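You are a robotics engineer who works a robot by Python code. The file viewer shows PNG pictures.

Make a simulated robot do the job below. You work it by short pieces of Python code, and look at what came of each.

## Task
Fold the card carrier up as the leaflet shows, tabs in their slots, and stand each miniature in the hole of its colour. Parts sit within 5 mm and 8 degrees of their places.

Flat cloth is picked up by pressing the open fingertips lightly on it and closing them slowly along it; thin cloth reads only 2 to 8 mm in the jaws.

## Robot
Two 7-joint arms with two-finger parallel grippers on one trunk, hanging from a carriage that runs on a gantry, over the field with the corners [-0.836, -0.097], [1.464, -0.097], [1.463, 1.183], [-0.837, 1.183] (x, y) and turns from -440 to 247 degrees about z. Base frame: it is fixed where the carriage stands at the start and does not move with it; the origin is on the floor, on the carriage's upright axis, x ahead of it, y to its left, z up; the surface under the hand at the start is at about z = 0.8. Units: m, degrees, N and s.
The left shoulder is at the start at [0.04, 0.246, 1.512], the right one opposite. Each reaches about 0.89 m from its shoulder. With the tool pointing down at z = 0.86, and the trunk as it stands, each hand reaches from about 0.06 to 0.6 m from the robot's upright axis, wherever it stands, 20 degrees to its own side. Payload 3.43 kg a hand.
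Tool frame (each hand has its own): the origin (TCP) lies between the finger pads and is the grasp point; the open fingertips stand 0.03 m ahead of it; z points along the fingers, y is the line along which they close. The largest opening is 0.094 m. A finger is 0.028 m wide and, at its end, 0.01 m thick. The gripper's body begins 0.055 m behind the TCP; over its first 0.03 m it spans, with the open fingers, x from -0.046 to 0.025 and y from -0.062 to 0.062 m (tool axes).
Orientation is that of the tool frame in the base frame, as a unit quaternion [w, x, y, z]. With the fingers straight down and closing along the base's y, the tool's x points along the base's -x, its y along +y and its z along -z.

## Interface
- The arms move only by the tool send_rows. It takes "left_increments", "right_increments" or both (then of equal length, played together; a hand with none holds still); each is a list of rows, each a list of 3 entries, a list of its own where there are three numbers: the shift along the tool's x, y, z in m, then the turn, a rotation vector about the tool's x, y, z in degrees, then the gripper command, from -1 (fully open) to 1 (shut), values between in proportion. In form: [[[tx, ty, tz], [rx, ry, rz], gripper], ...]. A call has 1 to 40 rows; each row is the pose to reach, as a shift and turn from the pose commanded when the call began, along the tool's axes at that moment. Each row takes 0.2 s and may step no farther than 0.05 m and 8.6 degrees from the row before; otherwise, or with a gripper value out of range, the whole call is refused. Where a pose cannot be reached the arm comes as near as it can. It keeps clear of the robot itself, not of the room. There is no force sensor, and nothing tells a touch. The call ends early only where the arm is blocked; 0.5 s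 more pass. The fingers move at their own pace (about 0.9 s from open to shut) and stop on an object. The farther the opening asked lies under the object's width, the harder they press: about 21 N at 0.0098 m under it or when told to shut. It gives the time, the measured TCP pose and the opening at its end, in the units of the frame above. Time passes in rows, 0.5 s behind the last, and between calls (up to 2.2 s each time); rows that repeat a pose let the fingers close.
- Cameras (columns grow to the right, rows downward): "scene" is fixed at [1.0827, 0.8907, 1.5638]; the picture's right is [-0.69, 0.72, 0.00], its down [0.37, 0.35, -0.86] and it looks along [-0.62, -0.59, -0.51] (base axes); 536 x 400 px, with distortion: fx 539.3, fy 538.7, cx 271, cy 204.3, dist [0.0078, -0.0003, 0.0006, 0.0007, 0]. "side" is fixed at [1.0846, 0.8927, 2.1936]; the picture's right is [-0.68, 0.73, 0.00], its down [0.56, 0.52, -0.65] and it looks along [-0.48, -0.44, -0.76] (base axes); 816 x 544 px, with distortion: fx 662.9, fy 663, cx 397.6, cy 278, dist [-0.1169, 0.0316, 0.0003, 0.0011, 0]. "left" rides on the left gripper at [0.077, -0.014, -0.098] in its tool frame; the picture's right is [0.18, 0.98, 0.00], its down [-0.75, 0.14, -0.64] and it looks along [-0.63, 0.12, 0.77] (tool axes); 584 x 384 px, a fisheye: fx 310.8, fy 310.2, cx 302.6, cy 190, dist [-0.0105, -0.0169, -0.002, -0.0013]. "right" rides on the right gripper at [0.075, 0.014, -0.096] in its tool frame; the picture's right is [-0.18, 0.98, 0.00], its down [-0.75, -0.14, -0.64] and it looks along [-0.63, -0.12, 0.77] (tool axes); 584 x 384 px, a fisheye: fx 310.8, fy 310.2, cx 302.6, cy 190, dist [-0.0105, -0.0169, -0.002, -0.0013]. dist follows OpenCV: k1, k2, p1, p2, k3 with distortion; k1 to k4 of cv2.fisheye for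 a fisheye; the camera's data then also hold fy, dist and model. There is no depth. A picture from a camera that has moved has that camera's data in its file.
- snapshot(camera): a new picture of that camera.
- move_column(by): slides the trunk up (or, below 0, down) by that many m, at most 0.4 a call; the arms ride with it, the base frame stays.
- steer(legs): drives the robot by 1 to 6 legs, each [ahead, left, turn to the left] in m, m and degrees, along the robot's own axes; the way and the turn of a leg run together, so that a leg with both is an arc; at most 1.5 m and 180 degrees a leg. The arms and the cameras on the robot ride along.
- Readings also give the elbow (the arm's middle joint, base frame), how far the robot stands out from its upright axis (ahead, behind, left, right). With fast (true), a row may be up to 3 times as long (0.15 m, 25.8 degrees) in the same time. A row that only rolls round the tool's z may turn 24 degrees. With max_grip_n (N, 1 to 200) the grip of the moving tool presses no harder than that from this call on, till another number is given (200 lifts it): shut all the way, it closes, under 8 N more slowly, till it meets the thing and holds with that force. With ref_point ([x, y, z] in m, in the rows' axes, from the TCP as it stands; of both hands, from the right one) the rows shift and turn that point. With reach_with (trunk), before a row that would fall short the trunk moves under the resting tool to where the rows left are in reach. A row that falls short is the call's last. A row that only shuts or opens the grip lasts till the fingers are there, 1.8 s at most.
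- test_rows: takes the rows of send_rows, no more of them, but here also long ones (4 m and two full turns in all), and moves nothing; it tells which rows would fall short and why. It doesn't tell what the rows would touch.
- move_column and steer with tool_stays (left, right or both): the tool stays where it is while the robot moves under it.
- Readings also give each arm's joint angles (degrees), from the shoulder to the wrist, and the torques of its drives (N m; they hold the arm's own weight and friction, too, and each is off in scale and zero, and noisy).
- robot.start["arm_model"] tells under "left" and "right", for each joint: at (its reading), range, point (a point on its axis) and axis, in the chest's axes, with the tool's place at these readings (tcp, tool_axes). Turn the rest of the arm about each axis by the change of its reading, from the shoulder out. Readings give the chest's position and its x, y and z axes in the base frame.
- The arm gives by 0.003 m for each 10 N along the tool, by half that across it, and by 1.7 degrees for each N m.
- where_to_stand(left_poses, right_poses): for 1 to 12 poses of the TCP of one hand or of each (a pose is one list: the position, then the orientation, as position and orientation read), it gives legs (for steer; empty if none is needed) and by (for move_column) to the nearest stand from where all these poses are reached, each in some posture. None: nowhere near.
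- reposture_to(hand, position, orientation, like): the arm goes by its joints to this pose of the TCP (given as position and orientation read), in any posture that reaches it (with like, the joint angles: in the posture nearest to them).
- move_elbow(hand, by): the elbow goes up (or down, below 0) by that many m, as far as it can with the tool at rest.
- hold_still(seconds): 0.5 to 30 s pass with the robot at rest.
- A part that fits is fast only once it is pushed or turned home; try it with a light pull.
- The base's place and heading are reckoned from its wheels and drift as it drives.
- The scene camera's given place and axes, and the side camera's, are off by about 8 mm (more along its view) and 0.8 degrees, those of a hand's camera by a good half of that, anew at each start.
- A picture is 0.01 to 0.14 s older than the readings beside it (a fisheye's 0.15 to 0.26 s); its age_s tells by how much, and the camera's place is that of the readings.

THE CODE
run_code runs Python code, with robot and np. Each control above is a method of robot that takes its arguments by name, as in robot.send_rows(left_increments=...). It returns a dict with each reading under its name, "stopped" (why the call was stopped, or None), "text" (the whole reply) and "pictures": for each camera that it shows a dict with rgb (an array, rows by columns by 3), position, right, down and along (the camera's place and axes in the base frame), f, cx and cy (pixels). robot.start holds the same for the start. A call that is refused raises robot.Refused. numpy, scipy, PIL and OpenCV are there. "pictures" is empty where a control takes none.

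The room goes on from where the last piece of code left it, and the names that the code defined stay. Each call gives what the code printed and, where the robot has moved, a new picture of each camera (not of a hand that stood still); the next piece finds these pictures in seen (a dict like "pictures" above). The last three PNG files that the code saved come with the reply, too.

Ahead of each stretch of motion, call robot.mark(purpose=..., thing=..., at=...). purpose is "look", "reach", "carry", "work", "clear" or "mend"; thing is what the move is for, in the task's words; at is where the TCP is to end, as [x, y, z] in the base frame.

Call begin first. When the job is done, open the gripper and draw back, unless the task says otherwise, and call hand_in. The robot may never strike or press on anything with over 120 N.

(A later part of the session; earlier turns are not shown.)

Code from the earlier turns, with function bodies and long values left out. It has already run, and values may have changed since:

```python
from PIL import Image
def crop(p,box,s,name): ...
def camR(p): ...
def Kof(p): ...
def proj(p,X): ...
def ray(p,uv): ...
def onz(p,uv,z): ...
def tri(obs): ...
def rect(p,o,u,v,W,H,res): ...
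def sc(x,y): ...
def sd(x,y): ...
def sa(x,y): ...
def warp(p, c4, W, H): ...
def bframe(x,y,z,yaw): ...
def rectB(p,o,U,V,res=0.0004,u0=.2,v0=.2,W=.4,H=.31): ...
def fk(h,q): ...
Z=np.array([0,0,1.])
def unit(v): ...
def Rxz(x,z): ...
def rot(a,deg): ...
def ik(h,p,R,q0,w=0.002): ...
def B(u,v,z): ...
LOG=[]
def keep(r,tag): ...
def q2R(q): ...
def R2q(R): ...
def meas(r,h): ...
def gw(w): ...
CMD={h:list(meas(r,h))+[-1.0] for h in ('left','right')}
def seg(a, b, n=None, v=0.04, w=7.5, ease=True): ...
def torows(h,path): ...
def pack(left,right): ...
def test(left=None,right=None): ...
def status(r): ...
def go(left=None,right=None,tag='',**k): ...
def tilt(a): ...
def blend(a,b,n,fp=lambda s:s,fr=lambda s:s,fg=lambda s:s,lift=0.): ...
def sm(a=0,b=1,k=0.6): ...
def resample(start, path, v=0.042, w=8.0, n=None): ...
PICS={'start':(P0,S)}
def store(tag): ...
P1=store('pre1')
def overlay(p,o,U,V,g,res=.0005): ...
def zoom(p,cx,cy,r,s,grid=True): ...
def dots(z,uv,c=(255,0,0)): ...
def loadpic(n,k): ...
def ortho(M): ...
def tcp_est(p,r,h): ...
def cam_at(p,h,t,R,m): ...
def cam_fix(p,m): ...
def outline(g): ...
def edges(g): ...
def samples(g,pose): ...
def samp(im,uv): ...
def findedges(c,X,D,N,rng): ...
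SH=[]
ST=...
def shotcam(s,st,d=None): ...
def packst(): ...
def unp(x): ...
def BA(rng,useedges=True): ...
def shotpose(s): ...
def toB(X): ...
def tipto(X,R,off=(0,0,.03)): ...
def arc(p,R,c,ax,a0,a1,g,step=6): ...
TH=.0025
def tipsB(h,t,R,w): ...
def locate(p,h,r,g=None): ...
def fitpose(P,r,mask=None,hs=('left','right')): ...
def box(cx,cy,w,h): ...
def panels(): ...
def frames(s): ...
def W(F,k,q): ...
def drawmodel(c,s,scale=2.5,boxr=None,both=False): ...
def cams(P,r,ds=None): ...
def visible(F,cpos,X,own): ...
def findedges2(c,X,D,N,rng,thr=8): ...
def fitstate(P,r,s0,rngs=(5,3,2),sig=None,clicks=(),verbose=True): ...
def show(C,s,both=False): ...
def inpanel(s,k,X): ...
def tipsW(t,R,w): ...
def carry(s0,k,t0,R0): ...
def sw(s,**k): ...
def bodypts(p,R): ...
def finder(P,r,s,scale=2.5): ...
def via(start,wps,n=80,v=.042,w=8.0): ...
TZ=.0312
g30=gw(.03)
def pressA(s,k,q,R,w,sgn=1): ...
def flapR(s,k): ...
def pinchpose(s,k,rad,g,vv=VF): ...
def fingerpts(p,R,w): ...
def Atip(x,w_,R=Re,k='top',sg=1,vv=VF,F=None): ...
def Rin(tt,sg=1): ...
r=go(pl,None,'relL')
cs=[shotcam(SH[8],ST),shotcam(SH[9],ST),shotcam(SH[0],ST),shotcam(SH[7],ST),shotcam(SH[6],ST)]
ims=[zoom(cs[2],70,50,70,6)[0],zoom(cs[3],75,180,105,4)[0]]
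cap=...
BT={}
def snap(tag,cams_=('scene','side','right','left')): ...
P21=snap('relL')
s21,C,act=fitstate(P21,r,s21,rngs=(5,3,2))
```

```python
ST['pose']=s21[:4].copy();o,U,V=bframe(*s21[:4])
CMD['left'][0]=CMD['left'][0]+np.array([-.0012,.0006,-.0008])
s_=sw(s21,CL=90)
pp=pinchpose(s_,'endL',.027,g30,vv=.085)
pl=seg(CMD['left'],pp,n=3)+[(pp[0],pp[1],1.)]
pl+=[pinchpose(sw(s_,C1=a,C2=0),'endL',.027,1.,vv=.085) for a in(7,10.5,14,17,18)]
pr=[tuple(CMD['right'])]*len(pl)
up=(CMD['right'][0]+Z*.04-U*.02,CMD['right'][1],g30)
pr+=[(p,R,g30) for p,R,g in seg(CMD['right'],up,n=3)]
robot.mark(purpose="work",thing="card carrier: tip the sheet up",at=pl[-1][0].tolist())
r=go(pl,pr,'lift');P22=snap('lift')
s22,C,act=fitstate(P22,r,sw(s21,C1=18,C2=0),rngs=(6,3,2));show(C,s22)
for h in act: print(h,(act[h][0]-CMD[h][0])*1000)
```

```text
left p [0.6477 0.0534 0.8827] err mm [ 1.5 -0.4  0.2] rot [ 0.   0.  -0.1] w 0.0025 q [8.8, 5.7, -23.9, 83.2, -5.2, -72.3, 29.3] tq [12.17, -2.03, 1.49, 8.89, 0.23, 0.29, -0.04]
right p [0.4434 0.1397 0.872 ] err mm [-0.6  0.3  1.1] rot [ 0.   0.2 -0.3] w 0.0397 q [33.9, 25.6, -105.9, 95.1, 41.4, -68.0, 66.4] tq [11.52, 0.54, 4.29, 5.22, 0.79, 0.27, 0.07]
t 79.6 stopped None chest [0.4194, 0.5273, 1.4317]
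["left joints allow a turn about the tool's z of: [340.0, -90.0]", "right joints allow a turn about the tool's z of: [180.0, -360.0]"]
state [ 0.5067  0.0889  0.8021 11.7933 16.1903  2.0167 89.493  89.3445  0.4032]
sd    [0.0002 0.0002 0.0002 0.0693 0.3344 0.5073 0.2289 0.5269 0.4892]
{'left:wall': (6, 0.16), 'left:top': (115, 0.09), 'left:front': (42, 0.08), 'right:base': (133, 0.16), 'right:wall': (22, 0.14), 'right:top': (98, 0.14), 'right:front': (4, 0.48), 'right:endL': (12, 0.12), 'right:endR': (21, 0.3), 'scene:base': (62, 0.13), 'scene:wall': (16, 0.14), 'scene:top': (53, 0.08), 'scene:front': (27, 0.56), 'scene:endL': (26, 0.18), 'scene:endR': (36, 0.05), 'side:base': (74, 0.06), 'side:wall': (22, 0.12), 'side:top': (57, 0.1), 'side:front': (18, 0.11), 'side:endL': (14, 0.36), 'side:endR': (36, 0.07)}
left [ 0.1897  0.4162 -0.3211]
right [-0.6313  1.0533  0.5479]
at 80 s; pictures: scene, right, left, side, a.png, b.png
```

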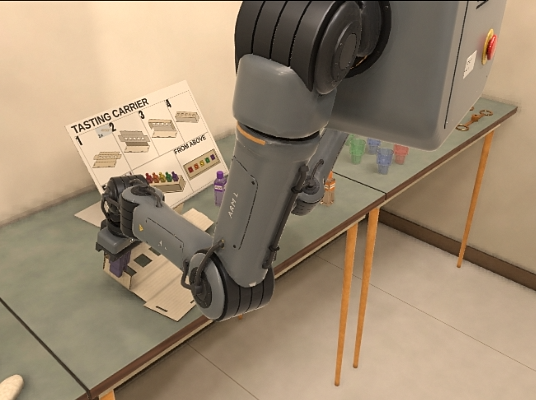

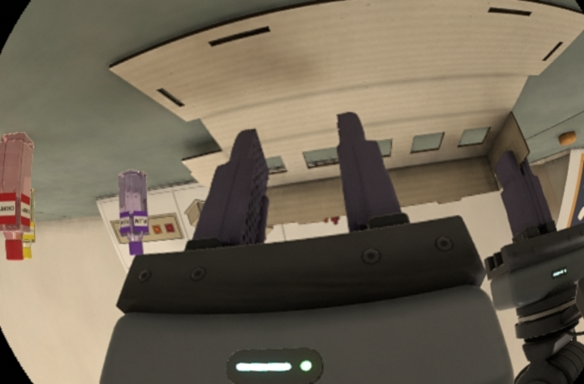

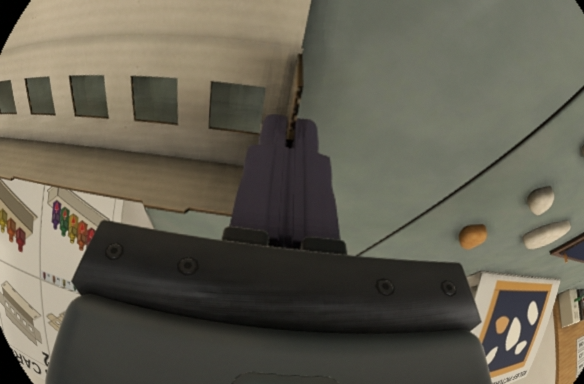

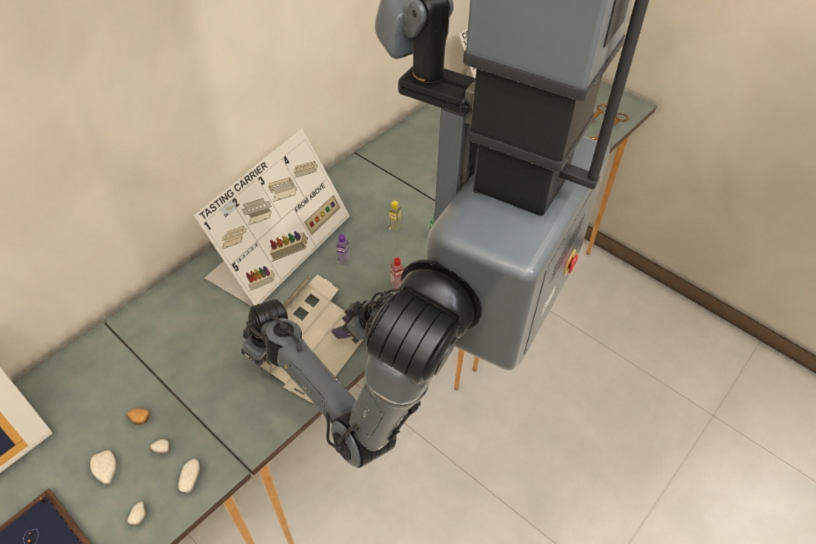

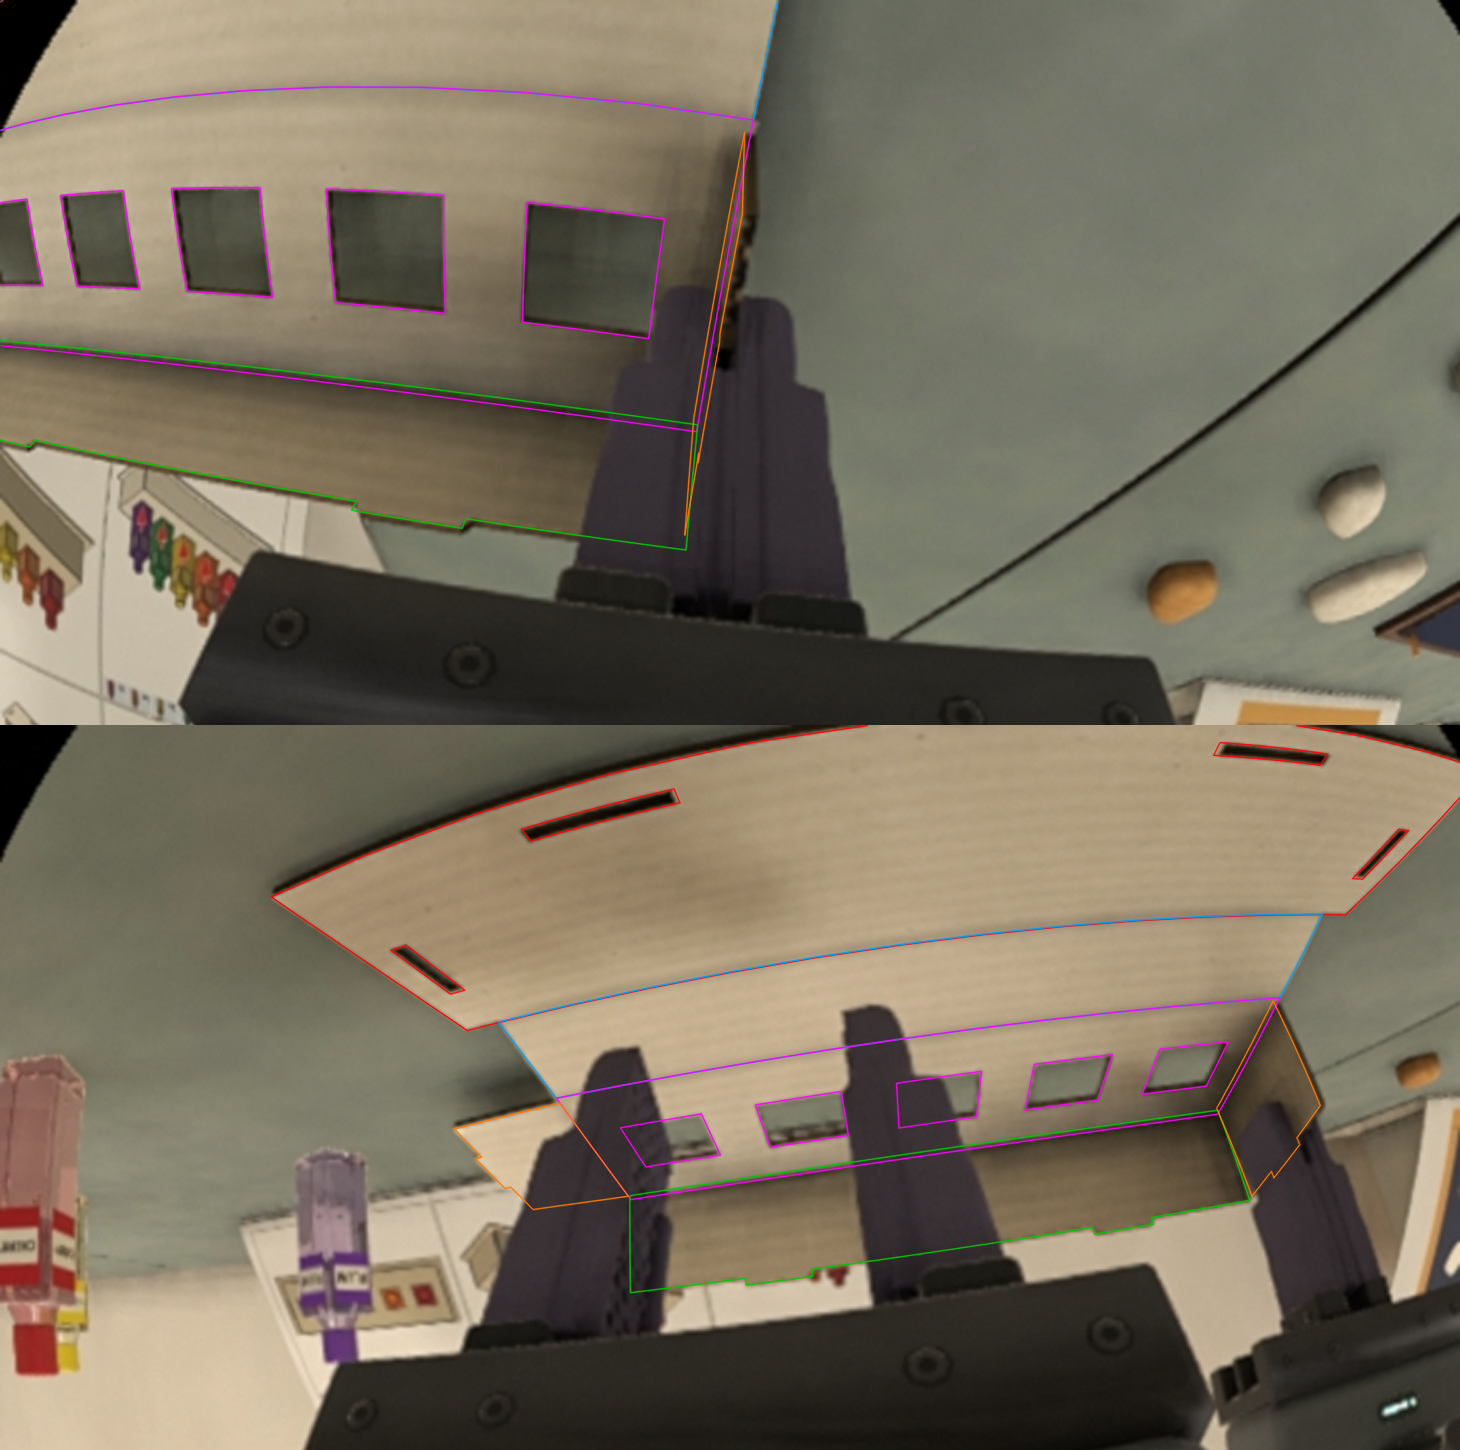

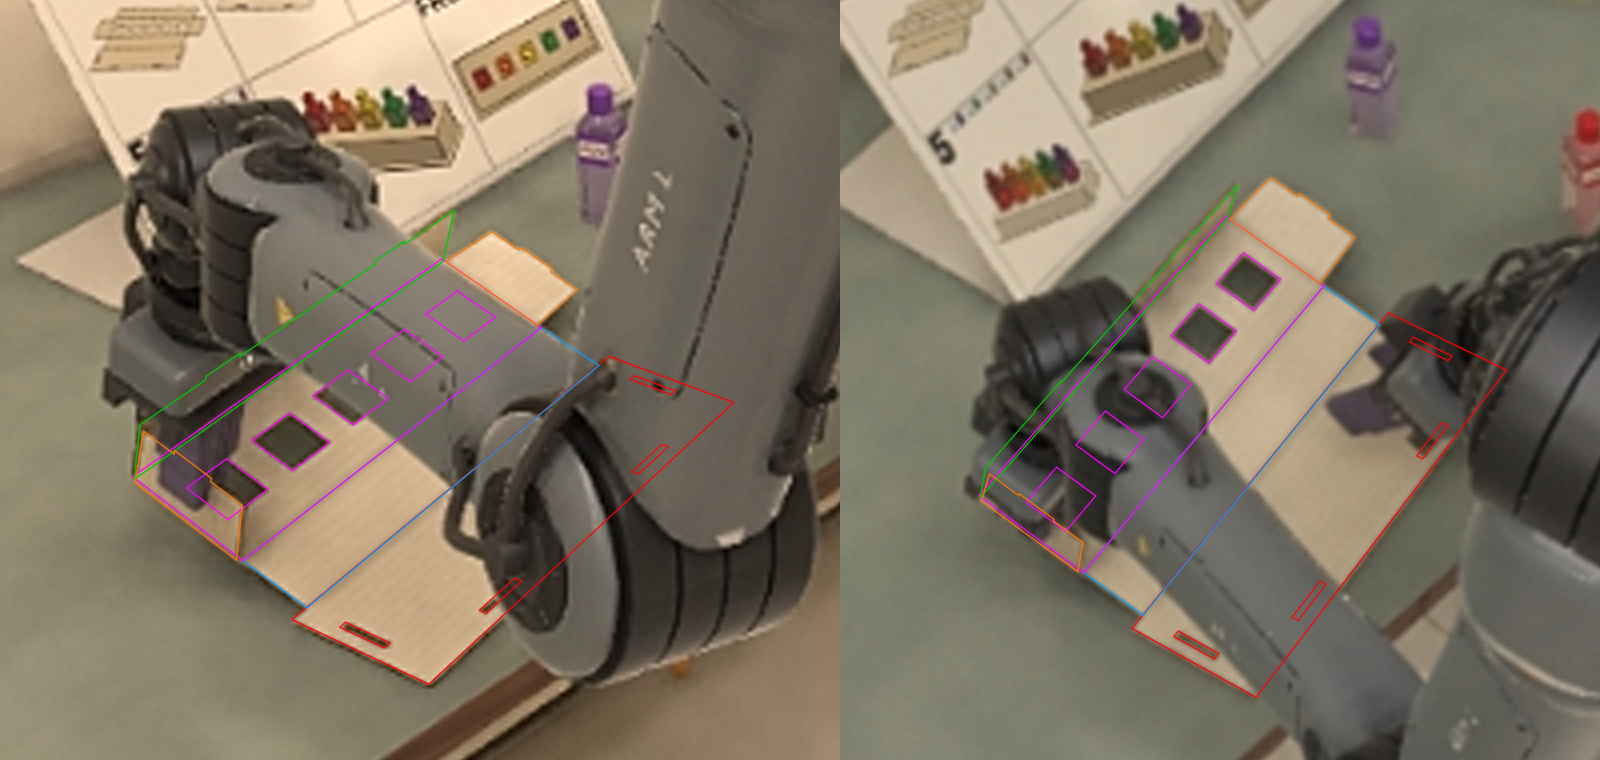

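```python
rb=r;d_=.115*U+.04*V
robot.mark(purpose="carry",thing="card carrier, clear of the miniatures",at=(CMD['left'][0]+d_).tolist())
r=keep(robot.steer(legs=[[0.04,0.115,0.0]]),'steer2');print(r['text'])
def chestT(r): 
    a=np.array(r['chest axes']).T;return np.array(r['chest position']),np.arctan2(a[1,0],a[0,0])
(c0,y0),(c1,y1)=chestT(rb),chestT(r);Q=rot(Z,np.degrees(y1-y0)) if abs(y1-y0)>1e-9 else np.eye(3)
dz_=np.array([1,1,0.])
for h in CMD: CMD[h][0]=c0+(c1-c0)*dz_+Q@(CMD[h][0]-c0);CMD[h][1]=Q@CMD[h][1]
status(r)
P23=snap('steer2');s=s22.copy();s[:3]=c0+(c1-c0)*dz_+Q@(s22[:3]-c0);s[3]+=np.degrees(y1-y0)
sH,C,act=fitstate({k:P23[k] for k in('left','right')},r,s,rngs=(6,3,2))
sF,C2_,_=fitstate({k:P23[k] for k in('scene','side')},r,sH,rngs=(5,3,2),sig=[.01,.01,.0001,3,.1,.1,.1,.1,.1])
print((sH-sF)[:4]*[1000,1000,1000,1]);C.update(C2_);show(C,sH)
```

```text
t: 81.4
left_position: [0.7657, 0.0363, 0.8819]
left_orientation: [0.121, 0.624, 0.765, -0.099]
left_width: 0.0025
left_joint angles: [8.9, 5.7, -24.0, 83.0, -5.1, -72.3, 29.3]
left_joint torques: [12.45, -1.23, 1.46, 9.13, 0.24, 0.3, 0.02]
left_elbow: [0.8282, 0.4481, 1.1004]
right_position: [0.5623, 0.1231, 0.8718]
right_orientation: [0.277, 0.593, 0.72, -0.23]
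right_width: 0.0304
right_joint angles: [34.2, 25.3, -106.8, 94.9, 42.4, -68.0, 66.1]
right_joint torques: [11.66, 0.48, 4.61, 5.98, 0.55, 0.39, 0.0]
right_elbow: [0.2252, 0.2295, 1.1621]
trunk travel left (down, up): [-0.585, 0.196]
robot x, y, heading: [0.5419, 0.5152, -77.8]
stands out: [0.536, 0.094, 0.337, 0.439]
chest position: [0.5393, 0.5101, 1.4322]
chest axes: [[0.2056, -0.9786, 0.0], [0.9786, 0.2056, -0.0001], [0.0001, 0.0, 1.0]]
left p [0.7657 0.0363 0.8819] err mm [-0.5 -0.3 -0.6] rot [-0.   0.  -0.2] w 0.0025 q [8.9, 5.7, -24.0, 83.0, -5.1, -72.3, 29.3] tq [12.45, -1.23, 1.46, 9.13, 0.24, 0.3, 0.02]
right p [0.5623 0.1231 0.8718] err mm [-1.7  0.9  0.9] rot [-0.2  0.1 -0.1] w 0.0304 q [34.2, 25.3, -106.8, 94.9, 42.4, -68.0, 66.1] tq [11.66, 0.48, 4.61, 5.98, 0.55, 0.39, 0.0]
t 81.4 stopped None chest [0.5393, 0.5101, 1.4322]
state [ 0.6258  0.0708  0.8022 11.9661 15.6961  2.6081 89.4337 89.0182  0.5322]
sd    [0.0005 0.0005 0.0003 0.1128 0.3844 0.5901 0.2446 0.7398 0.7236]
{'left:wall': (6, 0.14), 'left:top': (116, 0.09), 'left:front': (42, 0.07), 'right:base': (136, 0.19), 'right:wall': (22, 0.16), 'right:top': (95, 0.16), 'right:endL': (11, 0.16), 'right:endR': (20, 0.45)}
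state [ 0.6253  0.0724  0.8022 11.8508 15.6859  2.6115 89.4581 89.0223  0.5328]
sd    [0.0002 0.0002 0.0001 0.1094 0.0972 0.0987 0.0983 0.0996 0.0998]
{'scene:base': (51, 0.22), 'scene:wall': (11, 0.1), 'scene:top': (31, 0.15), 'scene:front': (22, 0.57), 'scene:endL': (19, 0.14), 'side:base': (25, 0.18), 'side:wall': (15, 0.08), 'side:top': (77, 0.1), 'side:front': (38, 0.18), 'side:endL': (1, 0.73), 'side:endR': (36, 0.05)}
[ 0.5644 -1.5758  0.0087  0.1153]
at 81 s; pictures: scene, right, left, side, a.png, b.png
```

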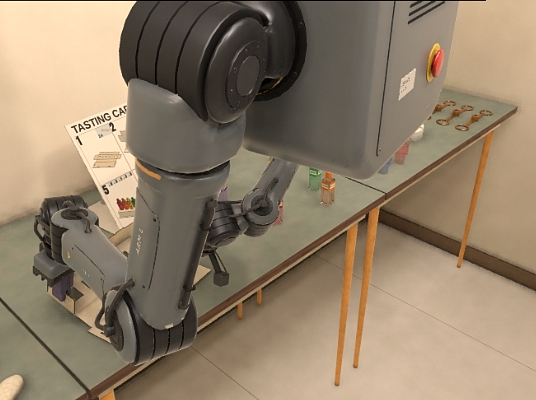

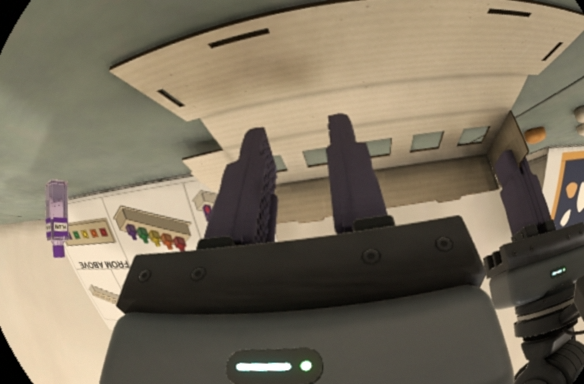

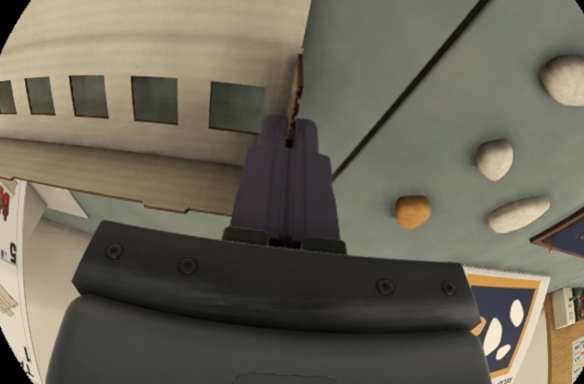

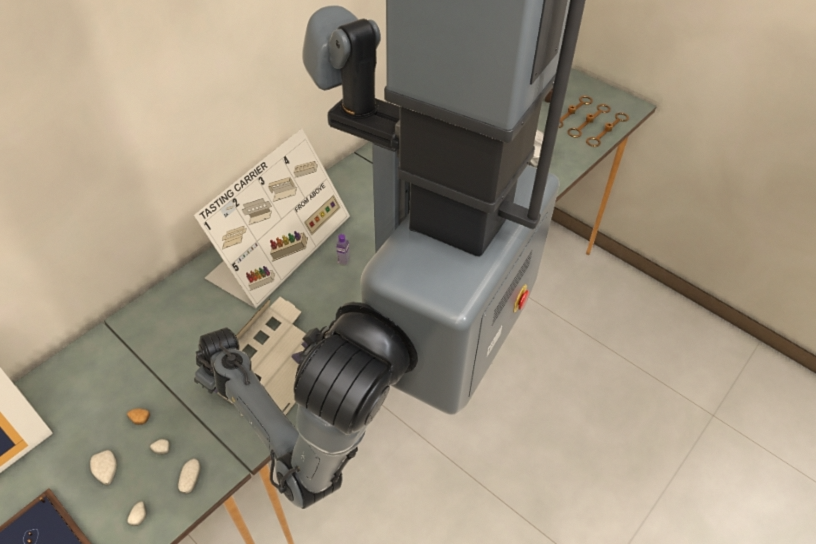

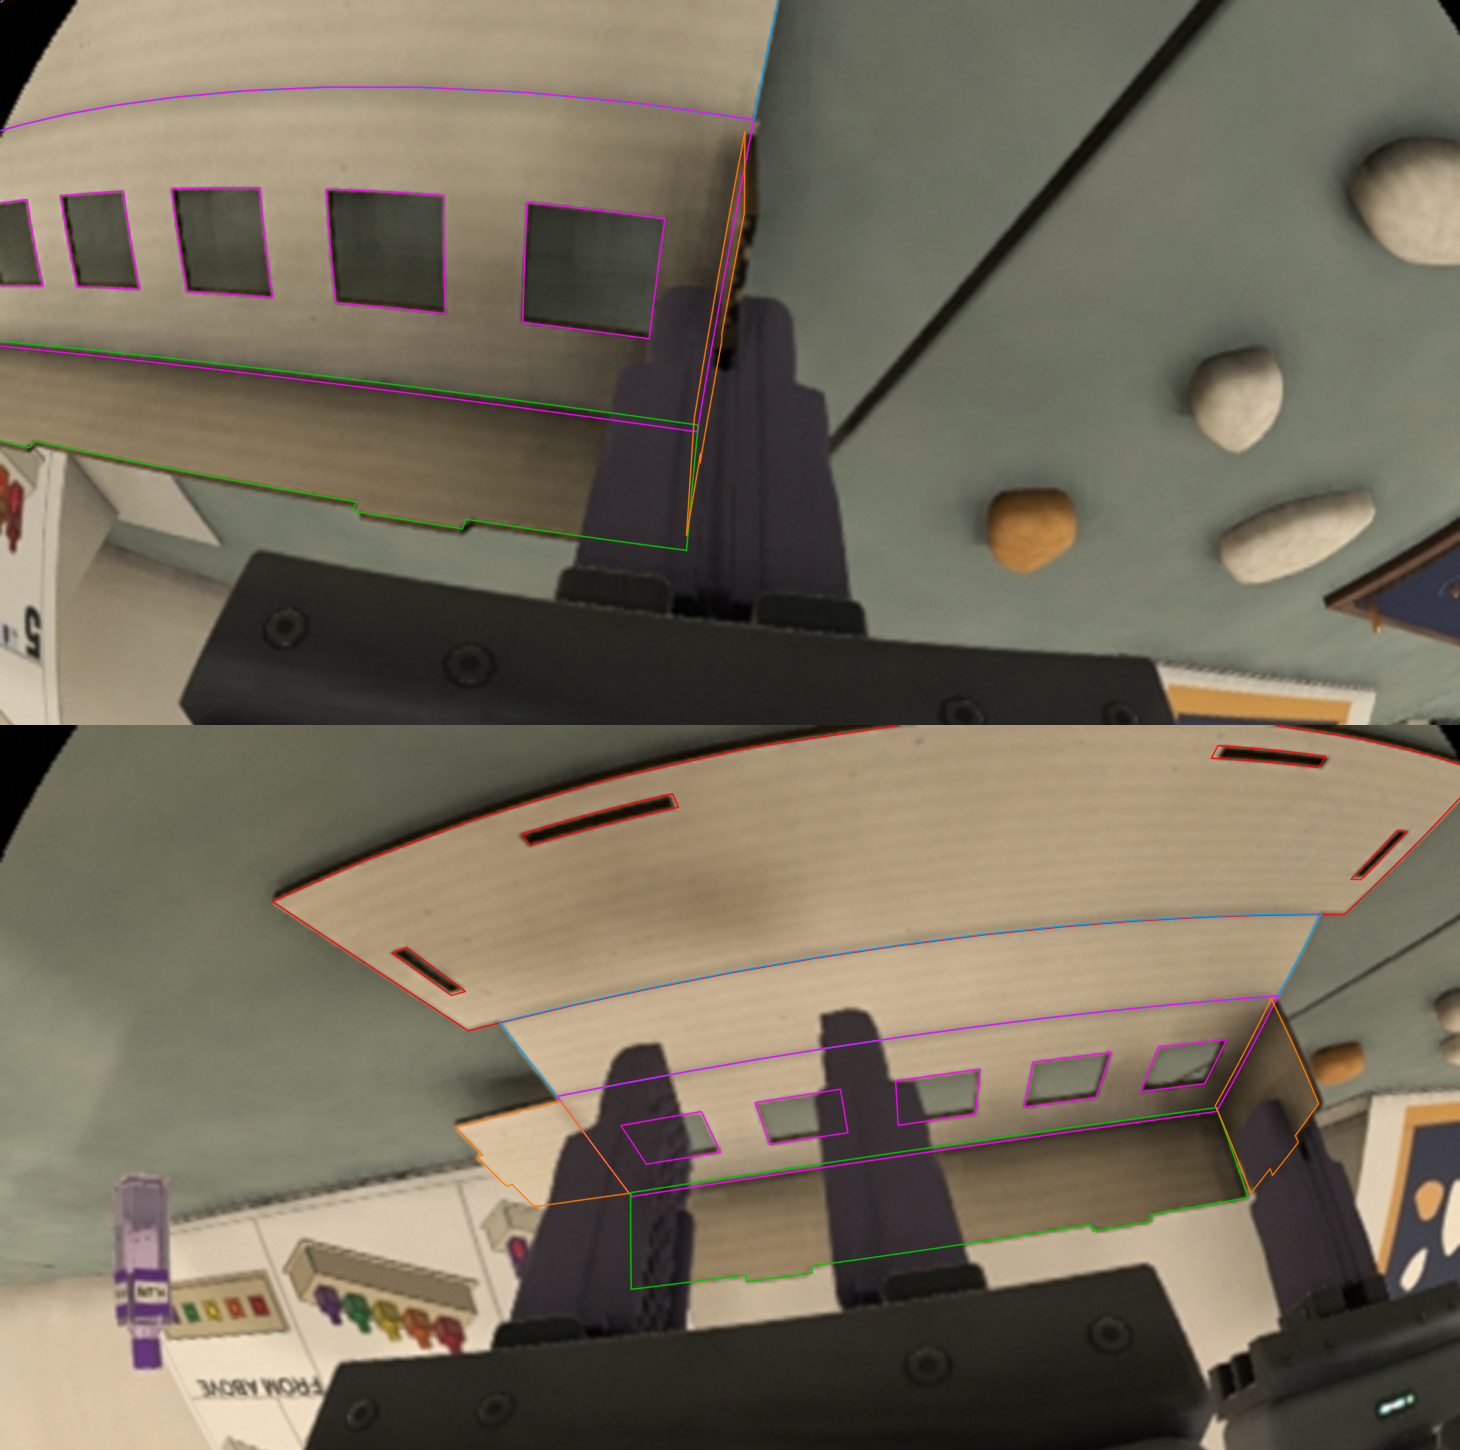

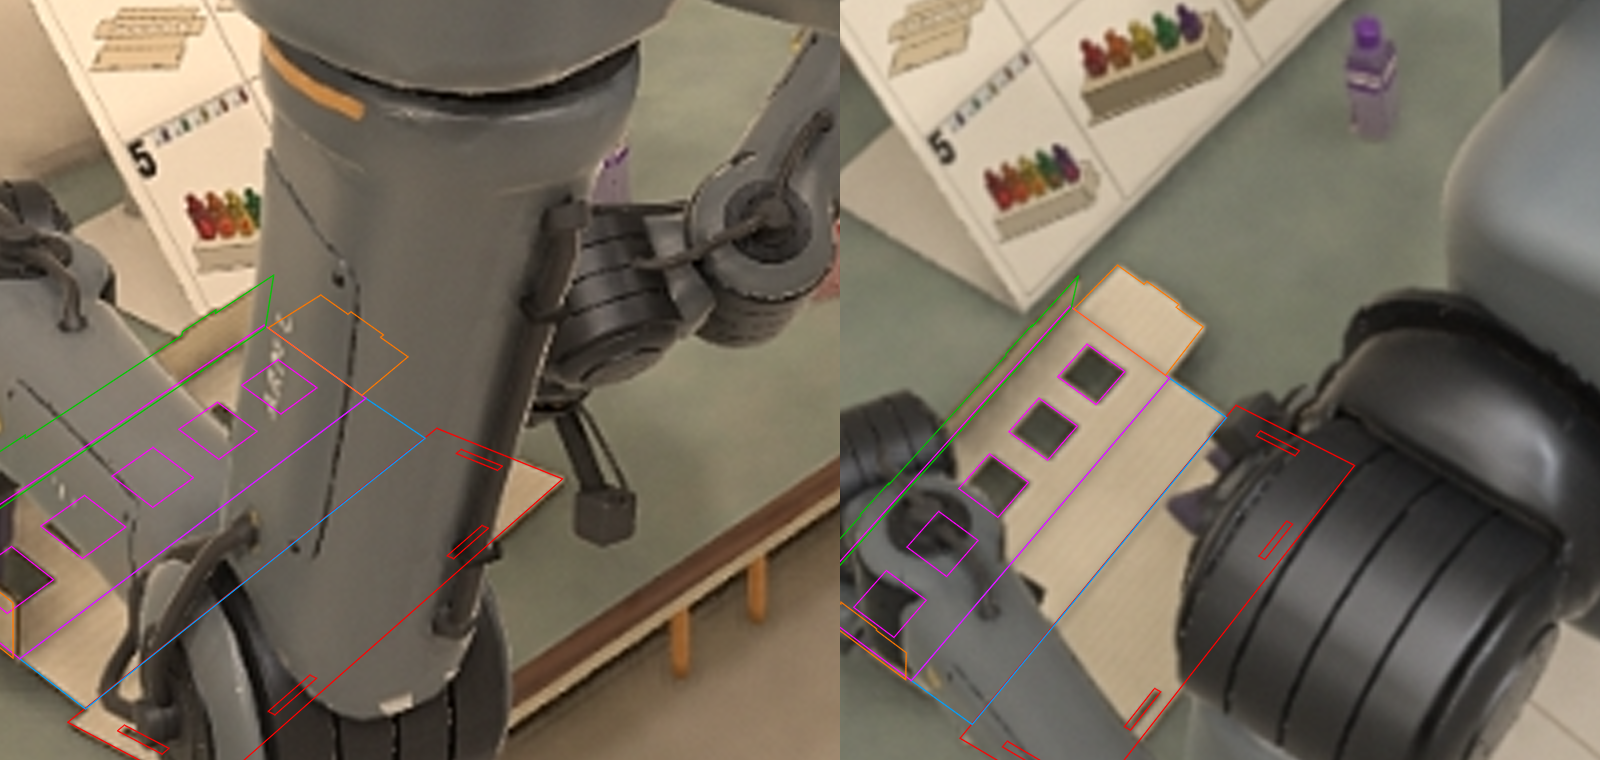

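```python
dr=np.array([.0005,-.0012,0])
for k in('scene','side'): ST['m'][k]=ST['m'][k].copy();ST['m'][k][:3]+=dr
for k in BT: BT[k]=BT[k]+dr
def show(C,s,both=False):
    Image.fromarray(np.vstack([drawmodel(C[k],s,2.5,(0,0,584,290),both) for k in('left','right') if k in C])).save('a.png')
    if 'scene' in C: Image.fromarray(np.hstack([drawmodel(C['scene'],s,4,(15,180,235,370)),drawmodel(C['side'],s,4,(180,260,370,450))])).save('b.png')
s23,C,act=fitstate(P23,r,sH,rngs=(3,2))
for h in act: print(h,(act[h][0]-CMD[h][0])*1000)
ST['pose']=s23[:4].copy();o,U,V=bframe(*s23[:4]);Ft=frames(s23)
PSI=38;Re=flapR(sw(s23,CR=PSI),'endR')
pre=Atip(.062,-TH-.007,Re,sg=-1,vv=.09)
Rm=flapR(sw(s23,CR=62),'endR')
pr=via(CMD['right'],[(pre[0]+Z*.04-V*.035+U*.012,Rm,g30),(pre[0]+Z*.004-U*.002,Re,g30)])+[pre]
fold=[pinchpose(sw(s23,CR=a,C1=16*(113-a)/75,C2=0),'endR',.028,1.,vv=.09) for a in np.linspace(PSI,113,13)]
print(len(pr),np.round([toB(fingerpts(p,R,.03))[:,2].min()*1000 for p,R,g in pr]),np.round([toB(bodypts(p,R))[:,2].min()*1000 for p,R,g in pr]))
print(np.round([toB(p+R[:,2]*.03)*1000 for p,R,g in pr]).tolist())
print('wrist',toB(pre[0]-pre[1][:,2]*.19)*1000,{k:np.round(toB(v)*1000) for k,v in BT.items()})
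t=test(None,pr+fold)
```

```text
state [ 0.6258  0.0711  0.8023 11.905  15.4489  2.965  89.5342 89.2276  0.6464]
sd    [0.0002 0.0002 0.0002 0.0792 0.3548 0.543  0.226  0.5955 0.6409]
{'left:wall': (6, 0.08), 'left:top': (115, 0.1), 'left:front': (42, 0.06), 'right:base': (136, 0.2), 'right:wall': (22, 0.21), 'right:top': (95, 0.17), 'right:endL': (12, 0.15), 'right:endR': (20, 0.45), 'scene:base': (51, 0.16), 'scene:wall': (11, 0.1), 'scene:top': (31, 0.15), 'scene:front': (22, 0.56), 'scene:endL': (19, 0.16), 'side:base': (25, 0.18), 'side:wall': (15, 0.1), 'side:top': (77, 0.11), 'side:front': (38, 0.18), 'side:endL': (1, 0.74), 'side:endR': (36, 0.08)}
left [-0.6698 -0.1517 -0.7415]
right [-1.5041  1.7363  0.487 ]
11 [39. 43. 45. 46. 46. 45. 41. 31. 17.  9.  5.] [ 96. 101. 104. 104. 102.  98.  86.  66.  41.  28.  24.]
[[-65.0, -33.0, 49.0], [-94.0, -15.0, 54.0], [-122.0, 3.0, 58.0], [-149.0, 22.0, 60.0], [-169.0, 38.0, 61.0], [-180.0, 51.0, 61.0], [-184.0, 63.0, 60.0], [-186.0, 73.0, 52.0], [-186.0, 82.0, 40.0], [-185.0, 85.0, 33.0], [-183.0, 85.0, 29.0]]
wrist [-356.5231   41.9246  157.5505] {'red': array([-394., -111.,   95.]), 'purple': array([-391.,   61.,   94.]), 'yellow': array([-579.,    6.,   95.]), 'orange': array([-549., -181.,   95.]), 'green': array([-599., -117.,   95.])}
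every row is in reach
at 81 s; pictures: scene, side
```

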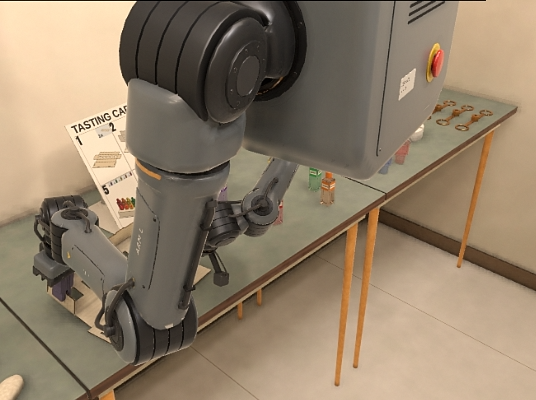

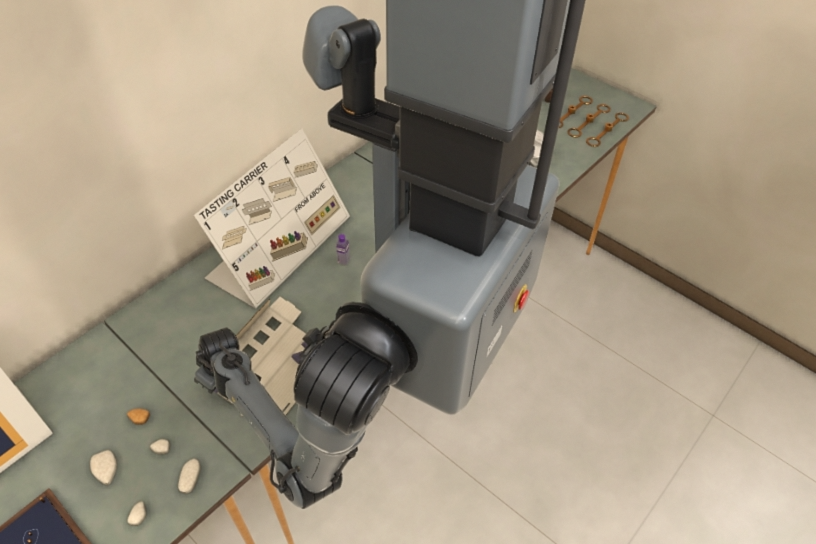

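```python
CMD['right'][0]=CMD['right'][0]+np.array([-.001,.001,.0005])
PSI=45;Re=flapR(sw(s23,CR=PSI),'endR')
pre=Atip(.052,-TH-.008,Re,sg=-1,vv=.09)
Rm=flapR(sw(s23,CR=62),'endR')
pr=via(CMD['right'],[(pre[0]+Z*.042-V*.03+U*.006,Rm,g30),(pre[0]+Z*.008-U*.007,Re,g30)])+[(pre[0]+Z*.001-U*.001,Re,g30),pre]
wr=np.array([p-R[:,2]*.19 for p,R,g in pr]);print(np.round([min(np.linalg.norm(w-b) for b in BT.values())*1000 for w in wr]))
print([np.round(inpanel(s23,'top',p+R@np.array([0,-.015,TZ]))*1000).tolist() for p,R,g in pr])
t=test(None,pr)
if 'short' not in t['text']:
    robot.mark(purpose="reach",thing="card carrier's right end flap",at=pre[0].tolist())
    r=go(None,pr,'preR');P24=snap('preR')
    s24,C,act=fitstate(P24,r,s23,rngs=(4,3,2));show(C,s24)
    print(inpanel(s24,'top',tipsW(*act['right'],r['right_width']))*1000,(act['right'][0]-CMD['right'][0])*1000)
```

```text
[352. 312. 275. 245. 227. 206. 171. 129. 108. 106. 106.]
[[-80.0, -16.0, 59.0], [-107.0, 5.0, 57.0], [-134.0, 25.0, 54.0], [-158.0, 44.0, 48.0], [-175.0, 60.0, 43.0], [-185.0, 74.0, 37.0], [-189.0, 85.0, 27.0], [-190.0, 91.0, 8.0], [-188.0, 93.0, -3.0], [-182.0, 90.0, -10.0], [-181.0, 90.0, -11.0]]
every row is in reach
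left p [0.7675 0.0362 0.8809] err mm [ 1.3 -0.4 -1.6] rot [-0.   0.1 -0. ] w 0.0025 q [8.9, 5.7, -24.0, 83.0, -5.1, -72.3, 29.2] tq [12.26, -1.49, 1.21, 8.88, 0.15, 0.23, 0.0]
right p [ 0.4538 -0.0458  0.8512] err mm [ 0.5 -0.2  1.8] rot [-0.2 -0.   0. ] w 0.0304 q [36.4, 33.3, -61.3, 52.1, -43.3, 18.4, 79.7] tq [18.13, 7.24, 5.43, 4.03, 0.33, 0.9, -0.07]
t 84.1 stopped None chest [0.5398, 0.5101, 1.4323]
["right joints allow a turn about the tool's z of: [200.0, -310.0]"]
state [ 0.6265  0.0713  0.8024 11.9385 15.4237  2.9048 89.5684 89.5079 -0.3323]
sd    [0.0002 0.0002 0.0003 0.0753 0.5845 0.7135 0.2042 1.0135 0.4038]
{'left:wall': (6, 0.14), 'left:top': (116, 0.09), 'left:front': (42, 0.06), 'right:wall': (4, 0.61), 'right:top': (131, 0.16), 'right:front': (32, 0.14), 'right:endL': (4, 1.71), 'right:endR': (28, 0.1), 'scene:base': (51, 0.18), 'scene:wall': (11, 0.05), 'scene:top': (34, 0.2), 'scene:front': (23, 0.61), 'scene:endL': (19, 0.23), 'side:base': (47, 0.19), 'side:wall': (15, 0.13), 'side:top': (77, 0.09), 'side:front': (38, 0.19), 'side:endR': (27, 0.11)}
[[-182.4643   77.7885   -8.0135]
 [-160.97     77.7312   13.4841]
 [-182.5244  104.5881   -7.8819]
 [-161.0301  104.5308   13.6158]] [ 0.8304 -0.341   2.1007]
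at 84 s; pictures: scene, right, side, a.png, b.png
```

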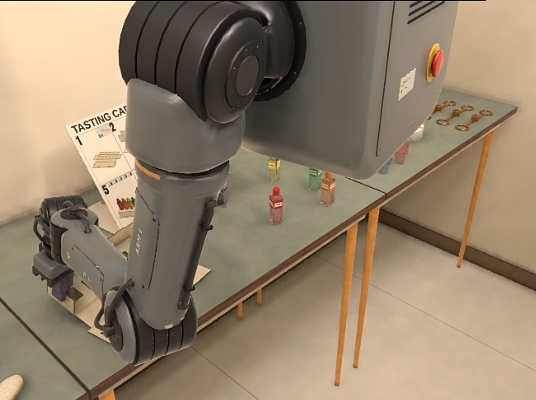

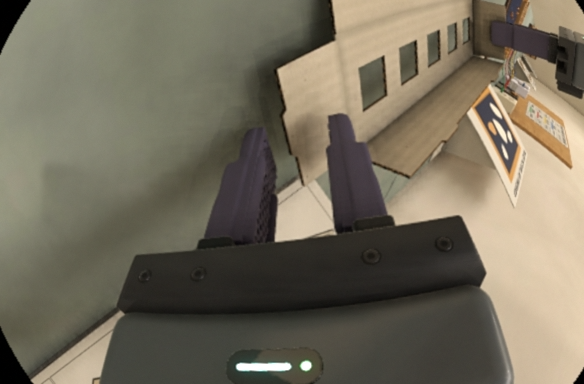

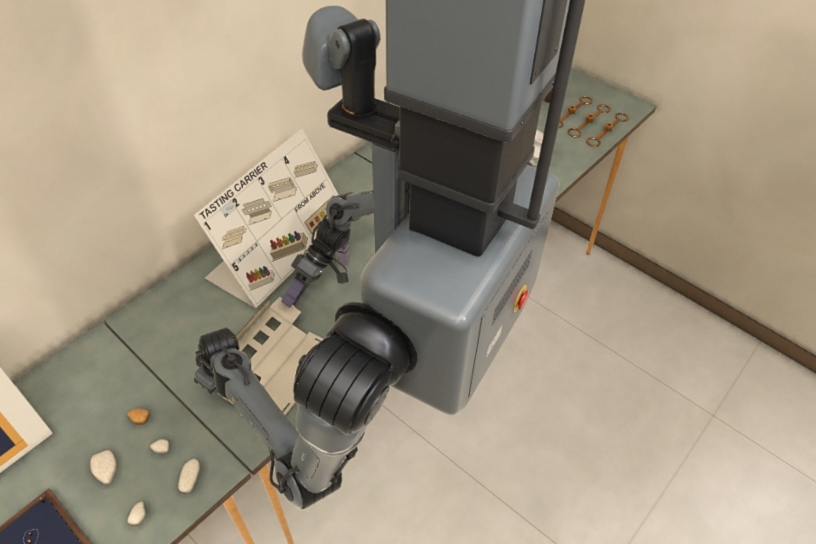

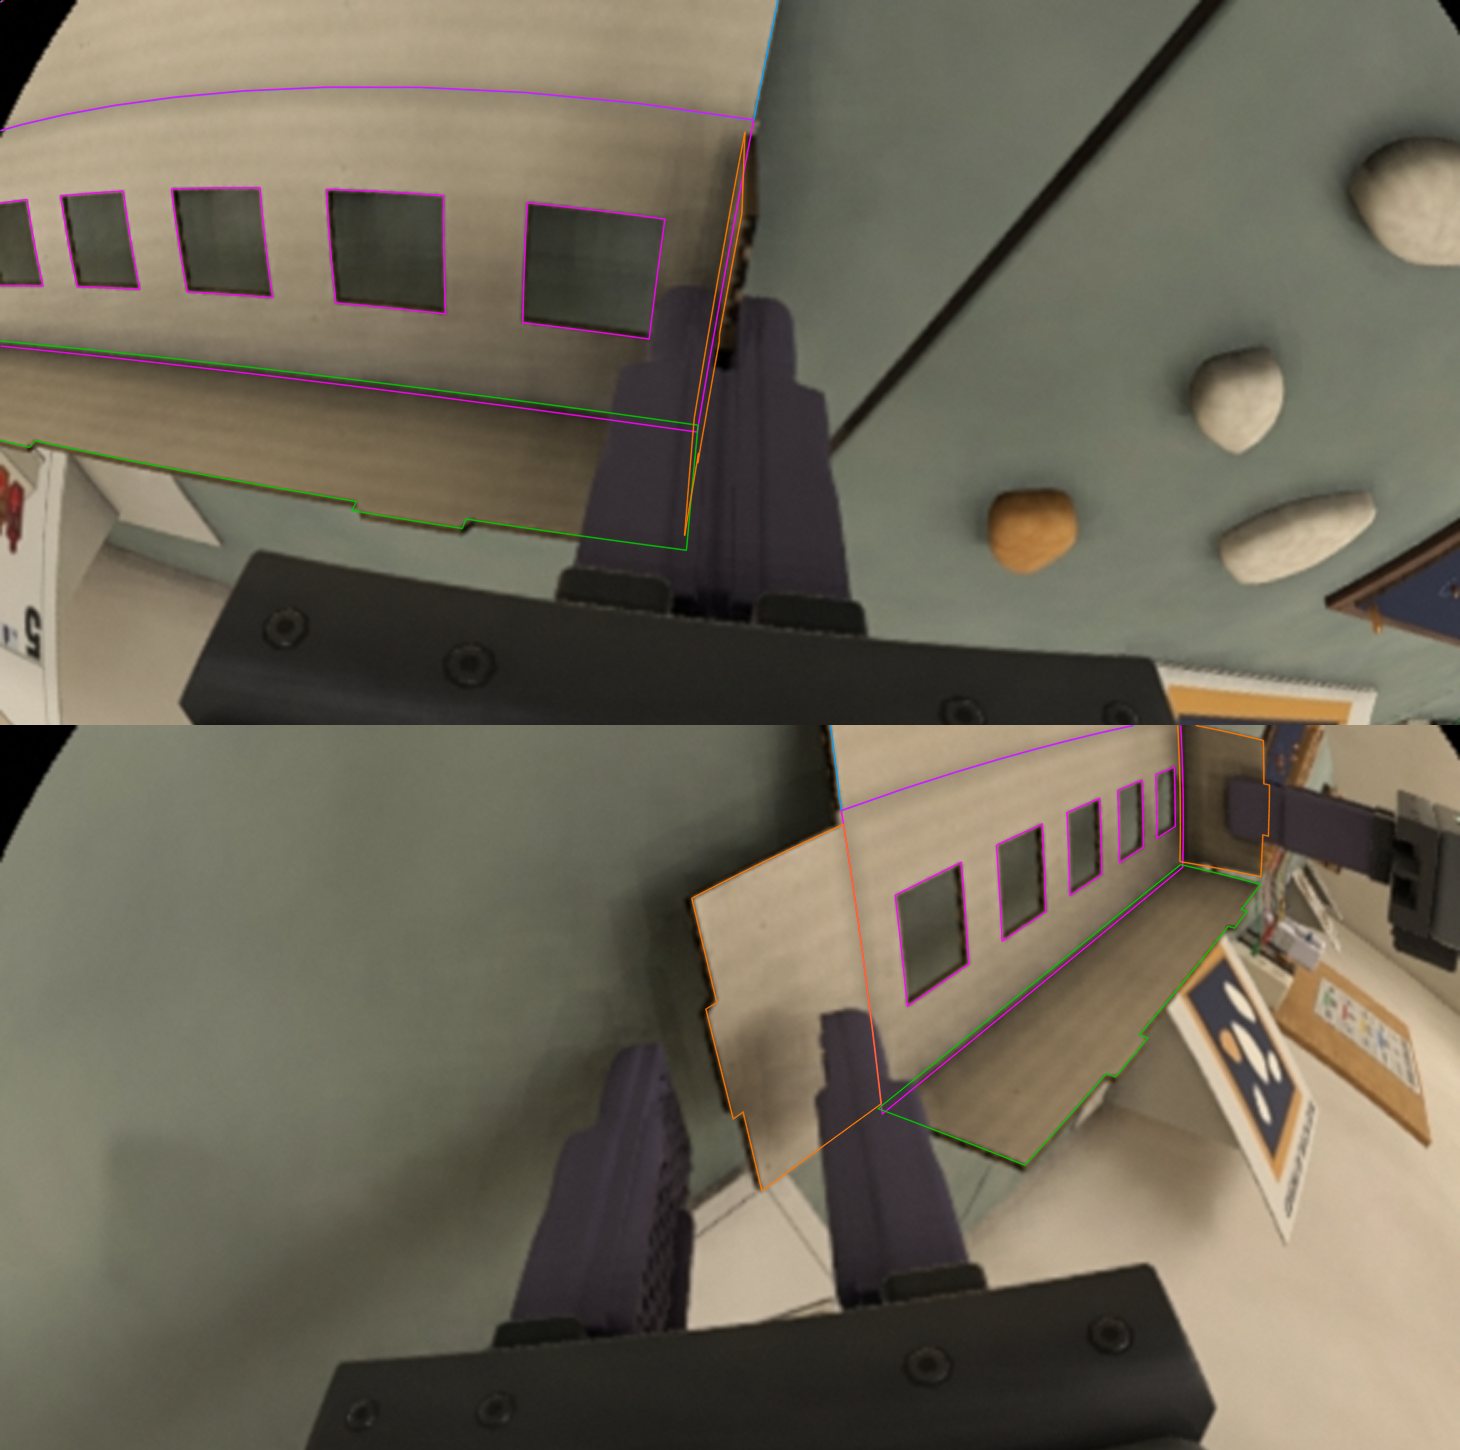

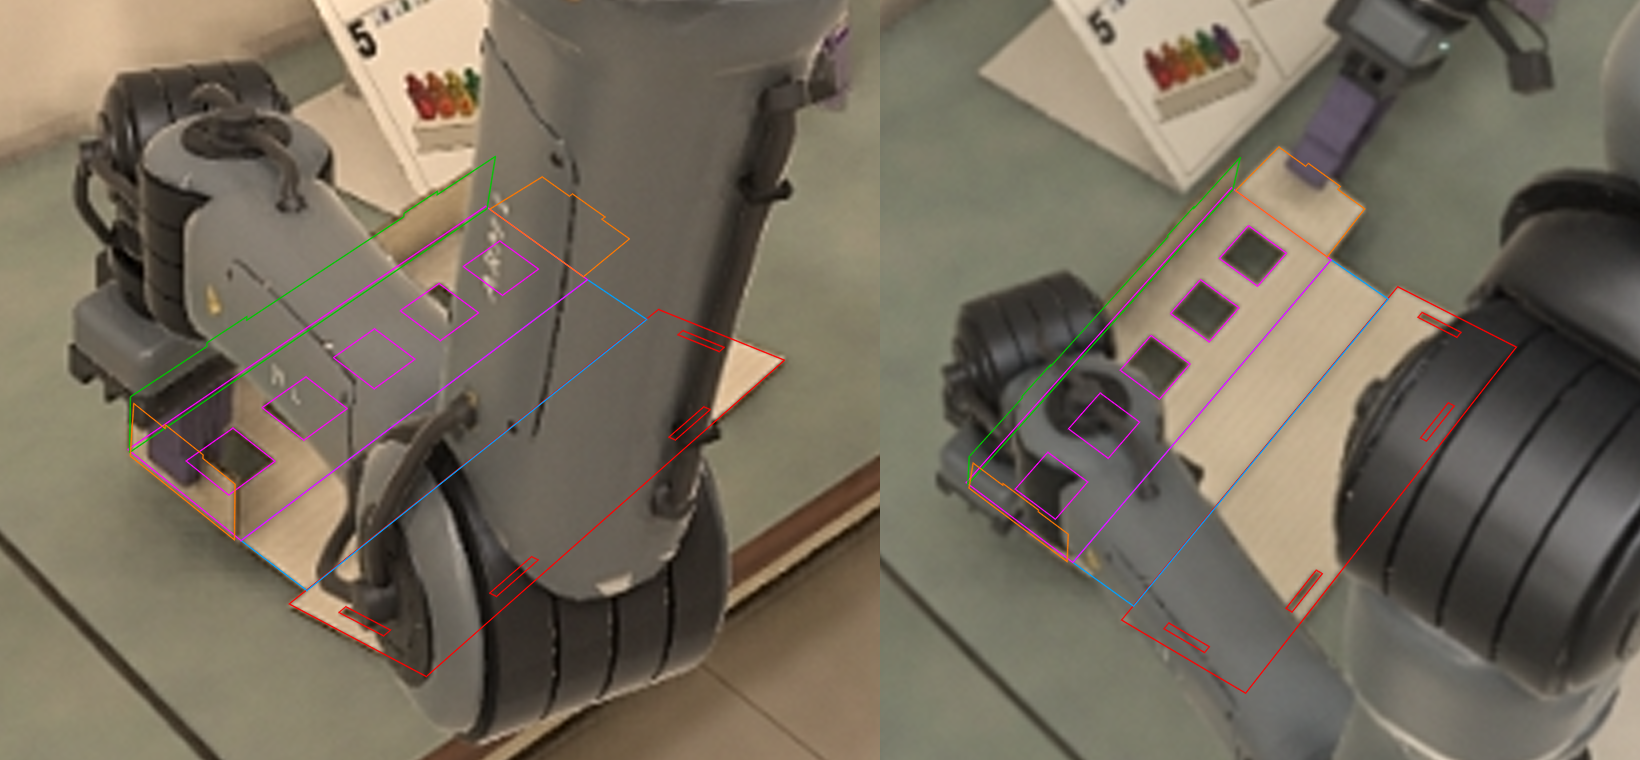

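```python
import inspect
P=snap('t25')
Image.fromarray(P['side']['rgb']).save('c.png')
Image.fromarray(np.vstack([P['left']['rgb'],P['right']['rgb']])).resize((1168,1536),Image.BICUBIC).save('a.png')
Image.fromarray(P['scene']['rgb']).resize((1072,800),Image.BICUBIC).save('b.png')
print(LOG[-1]['r']['text'])
```

```text
t: 84.1
left_position: [0.7675, 0.0362, 0.8809]
left_orientation: [0.121, 0.623, 0.766, -0.099]
left_width: 0.0025
left_joint angles: [8.9, 5.7, -24.0, 83.0, -5.1, -72.3, 29.2]
left_joint torques: [12.26, -1.49, 1.21, 8.88, 0.15, 0.23, 0.0]
left_elbow: [0.8282, 0.4481, 1.1004]
right_position: [0.4538, -0.0458, 0.8512]
right_orientation: [0.354, 0.526, 0.747, 0.199]
right_width: 0.0304
right_joint angles: [36.4, 33.3, -61.3, 52.1, -43.3, 18.4, 79.7]
right_joint torques: [18.13, 7.24, 5.43, 4.03, 0.33, 0.9, -0.07]
right_elbow: [0.1856, 0.2047, 1.1987]
right joints allow a turn about the tool's z of: [200.0, -310.0]
trunk travel left (down, up): [-0.585, 0.196]
robot x, y, heading: [0.5422, 0.5152, -77.8]
stands out: [0.559, 0.094, 0.337, 0.486]
chest position: [0.5398, 0.5101, 1.4323]
chest axes: [[0.2055, -0.9786, 0.0], [0.9786, 0.2055, 0.0], [0.0, 0.0, 1.0]]
at 84 s; pictures: c.png, a.png, b.png
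```

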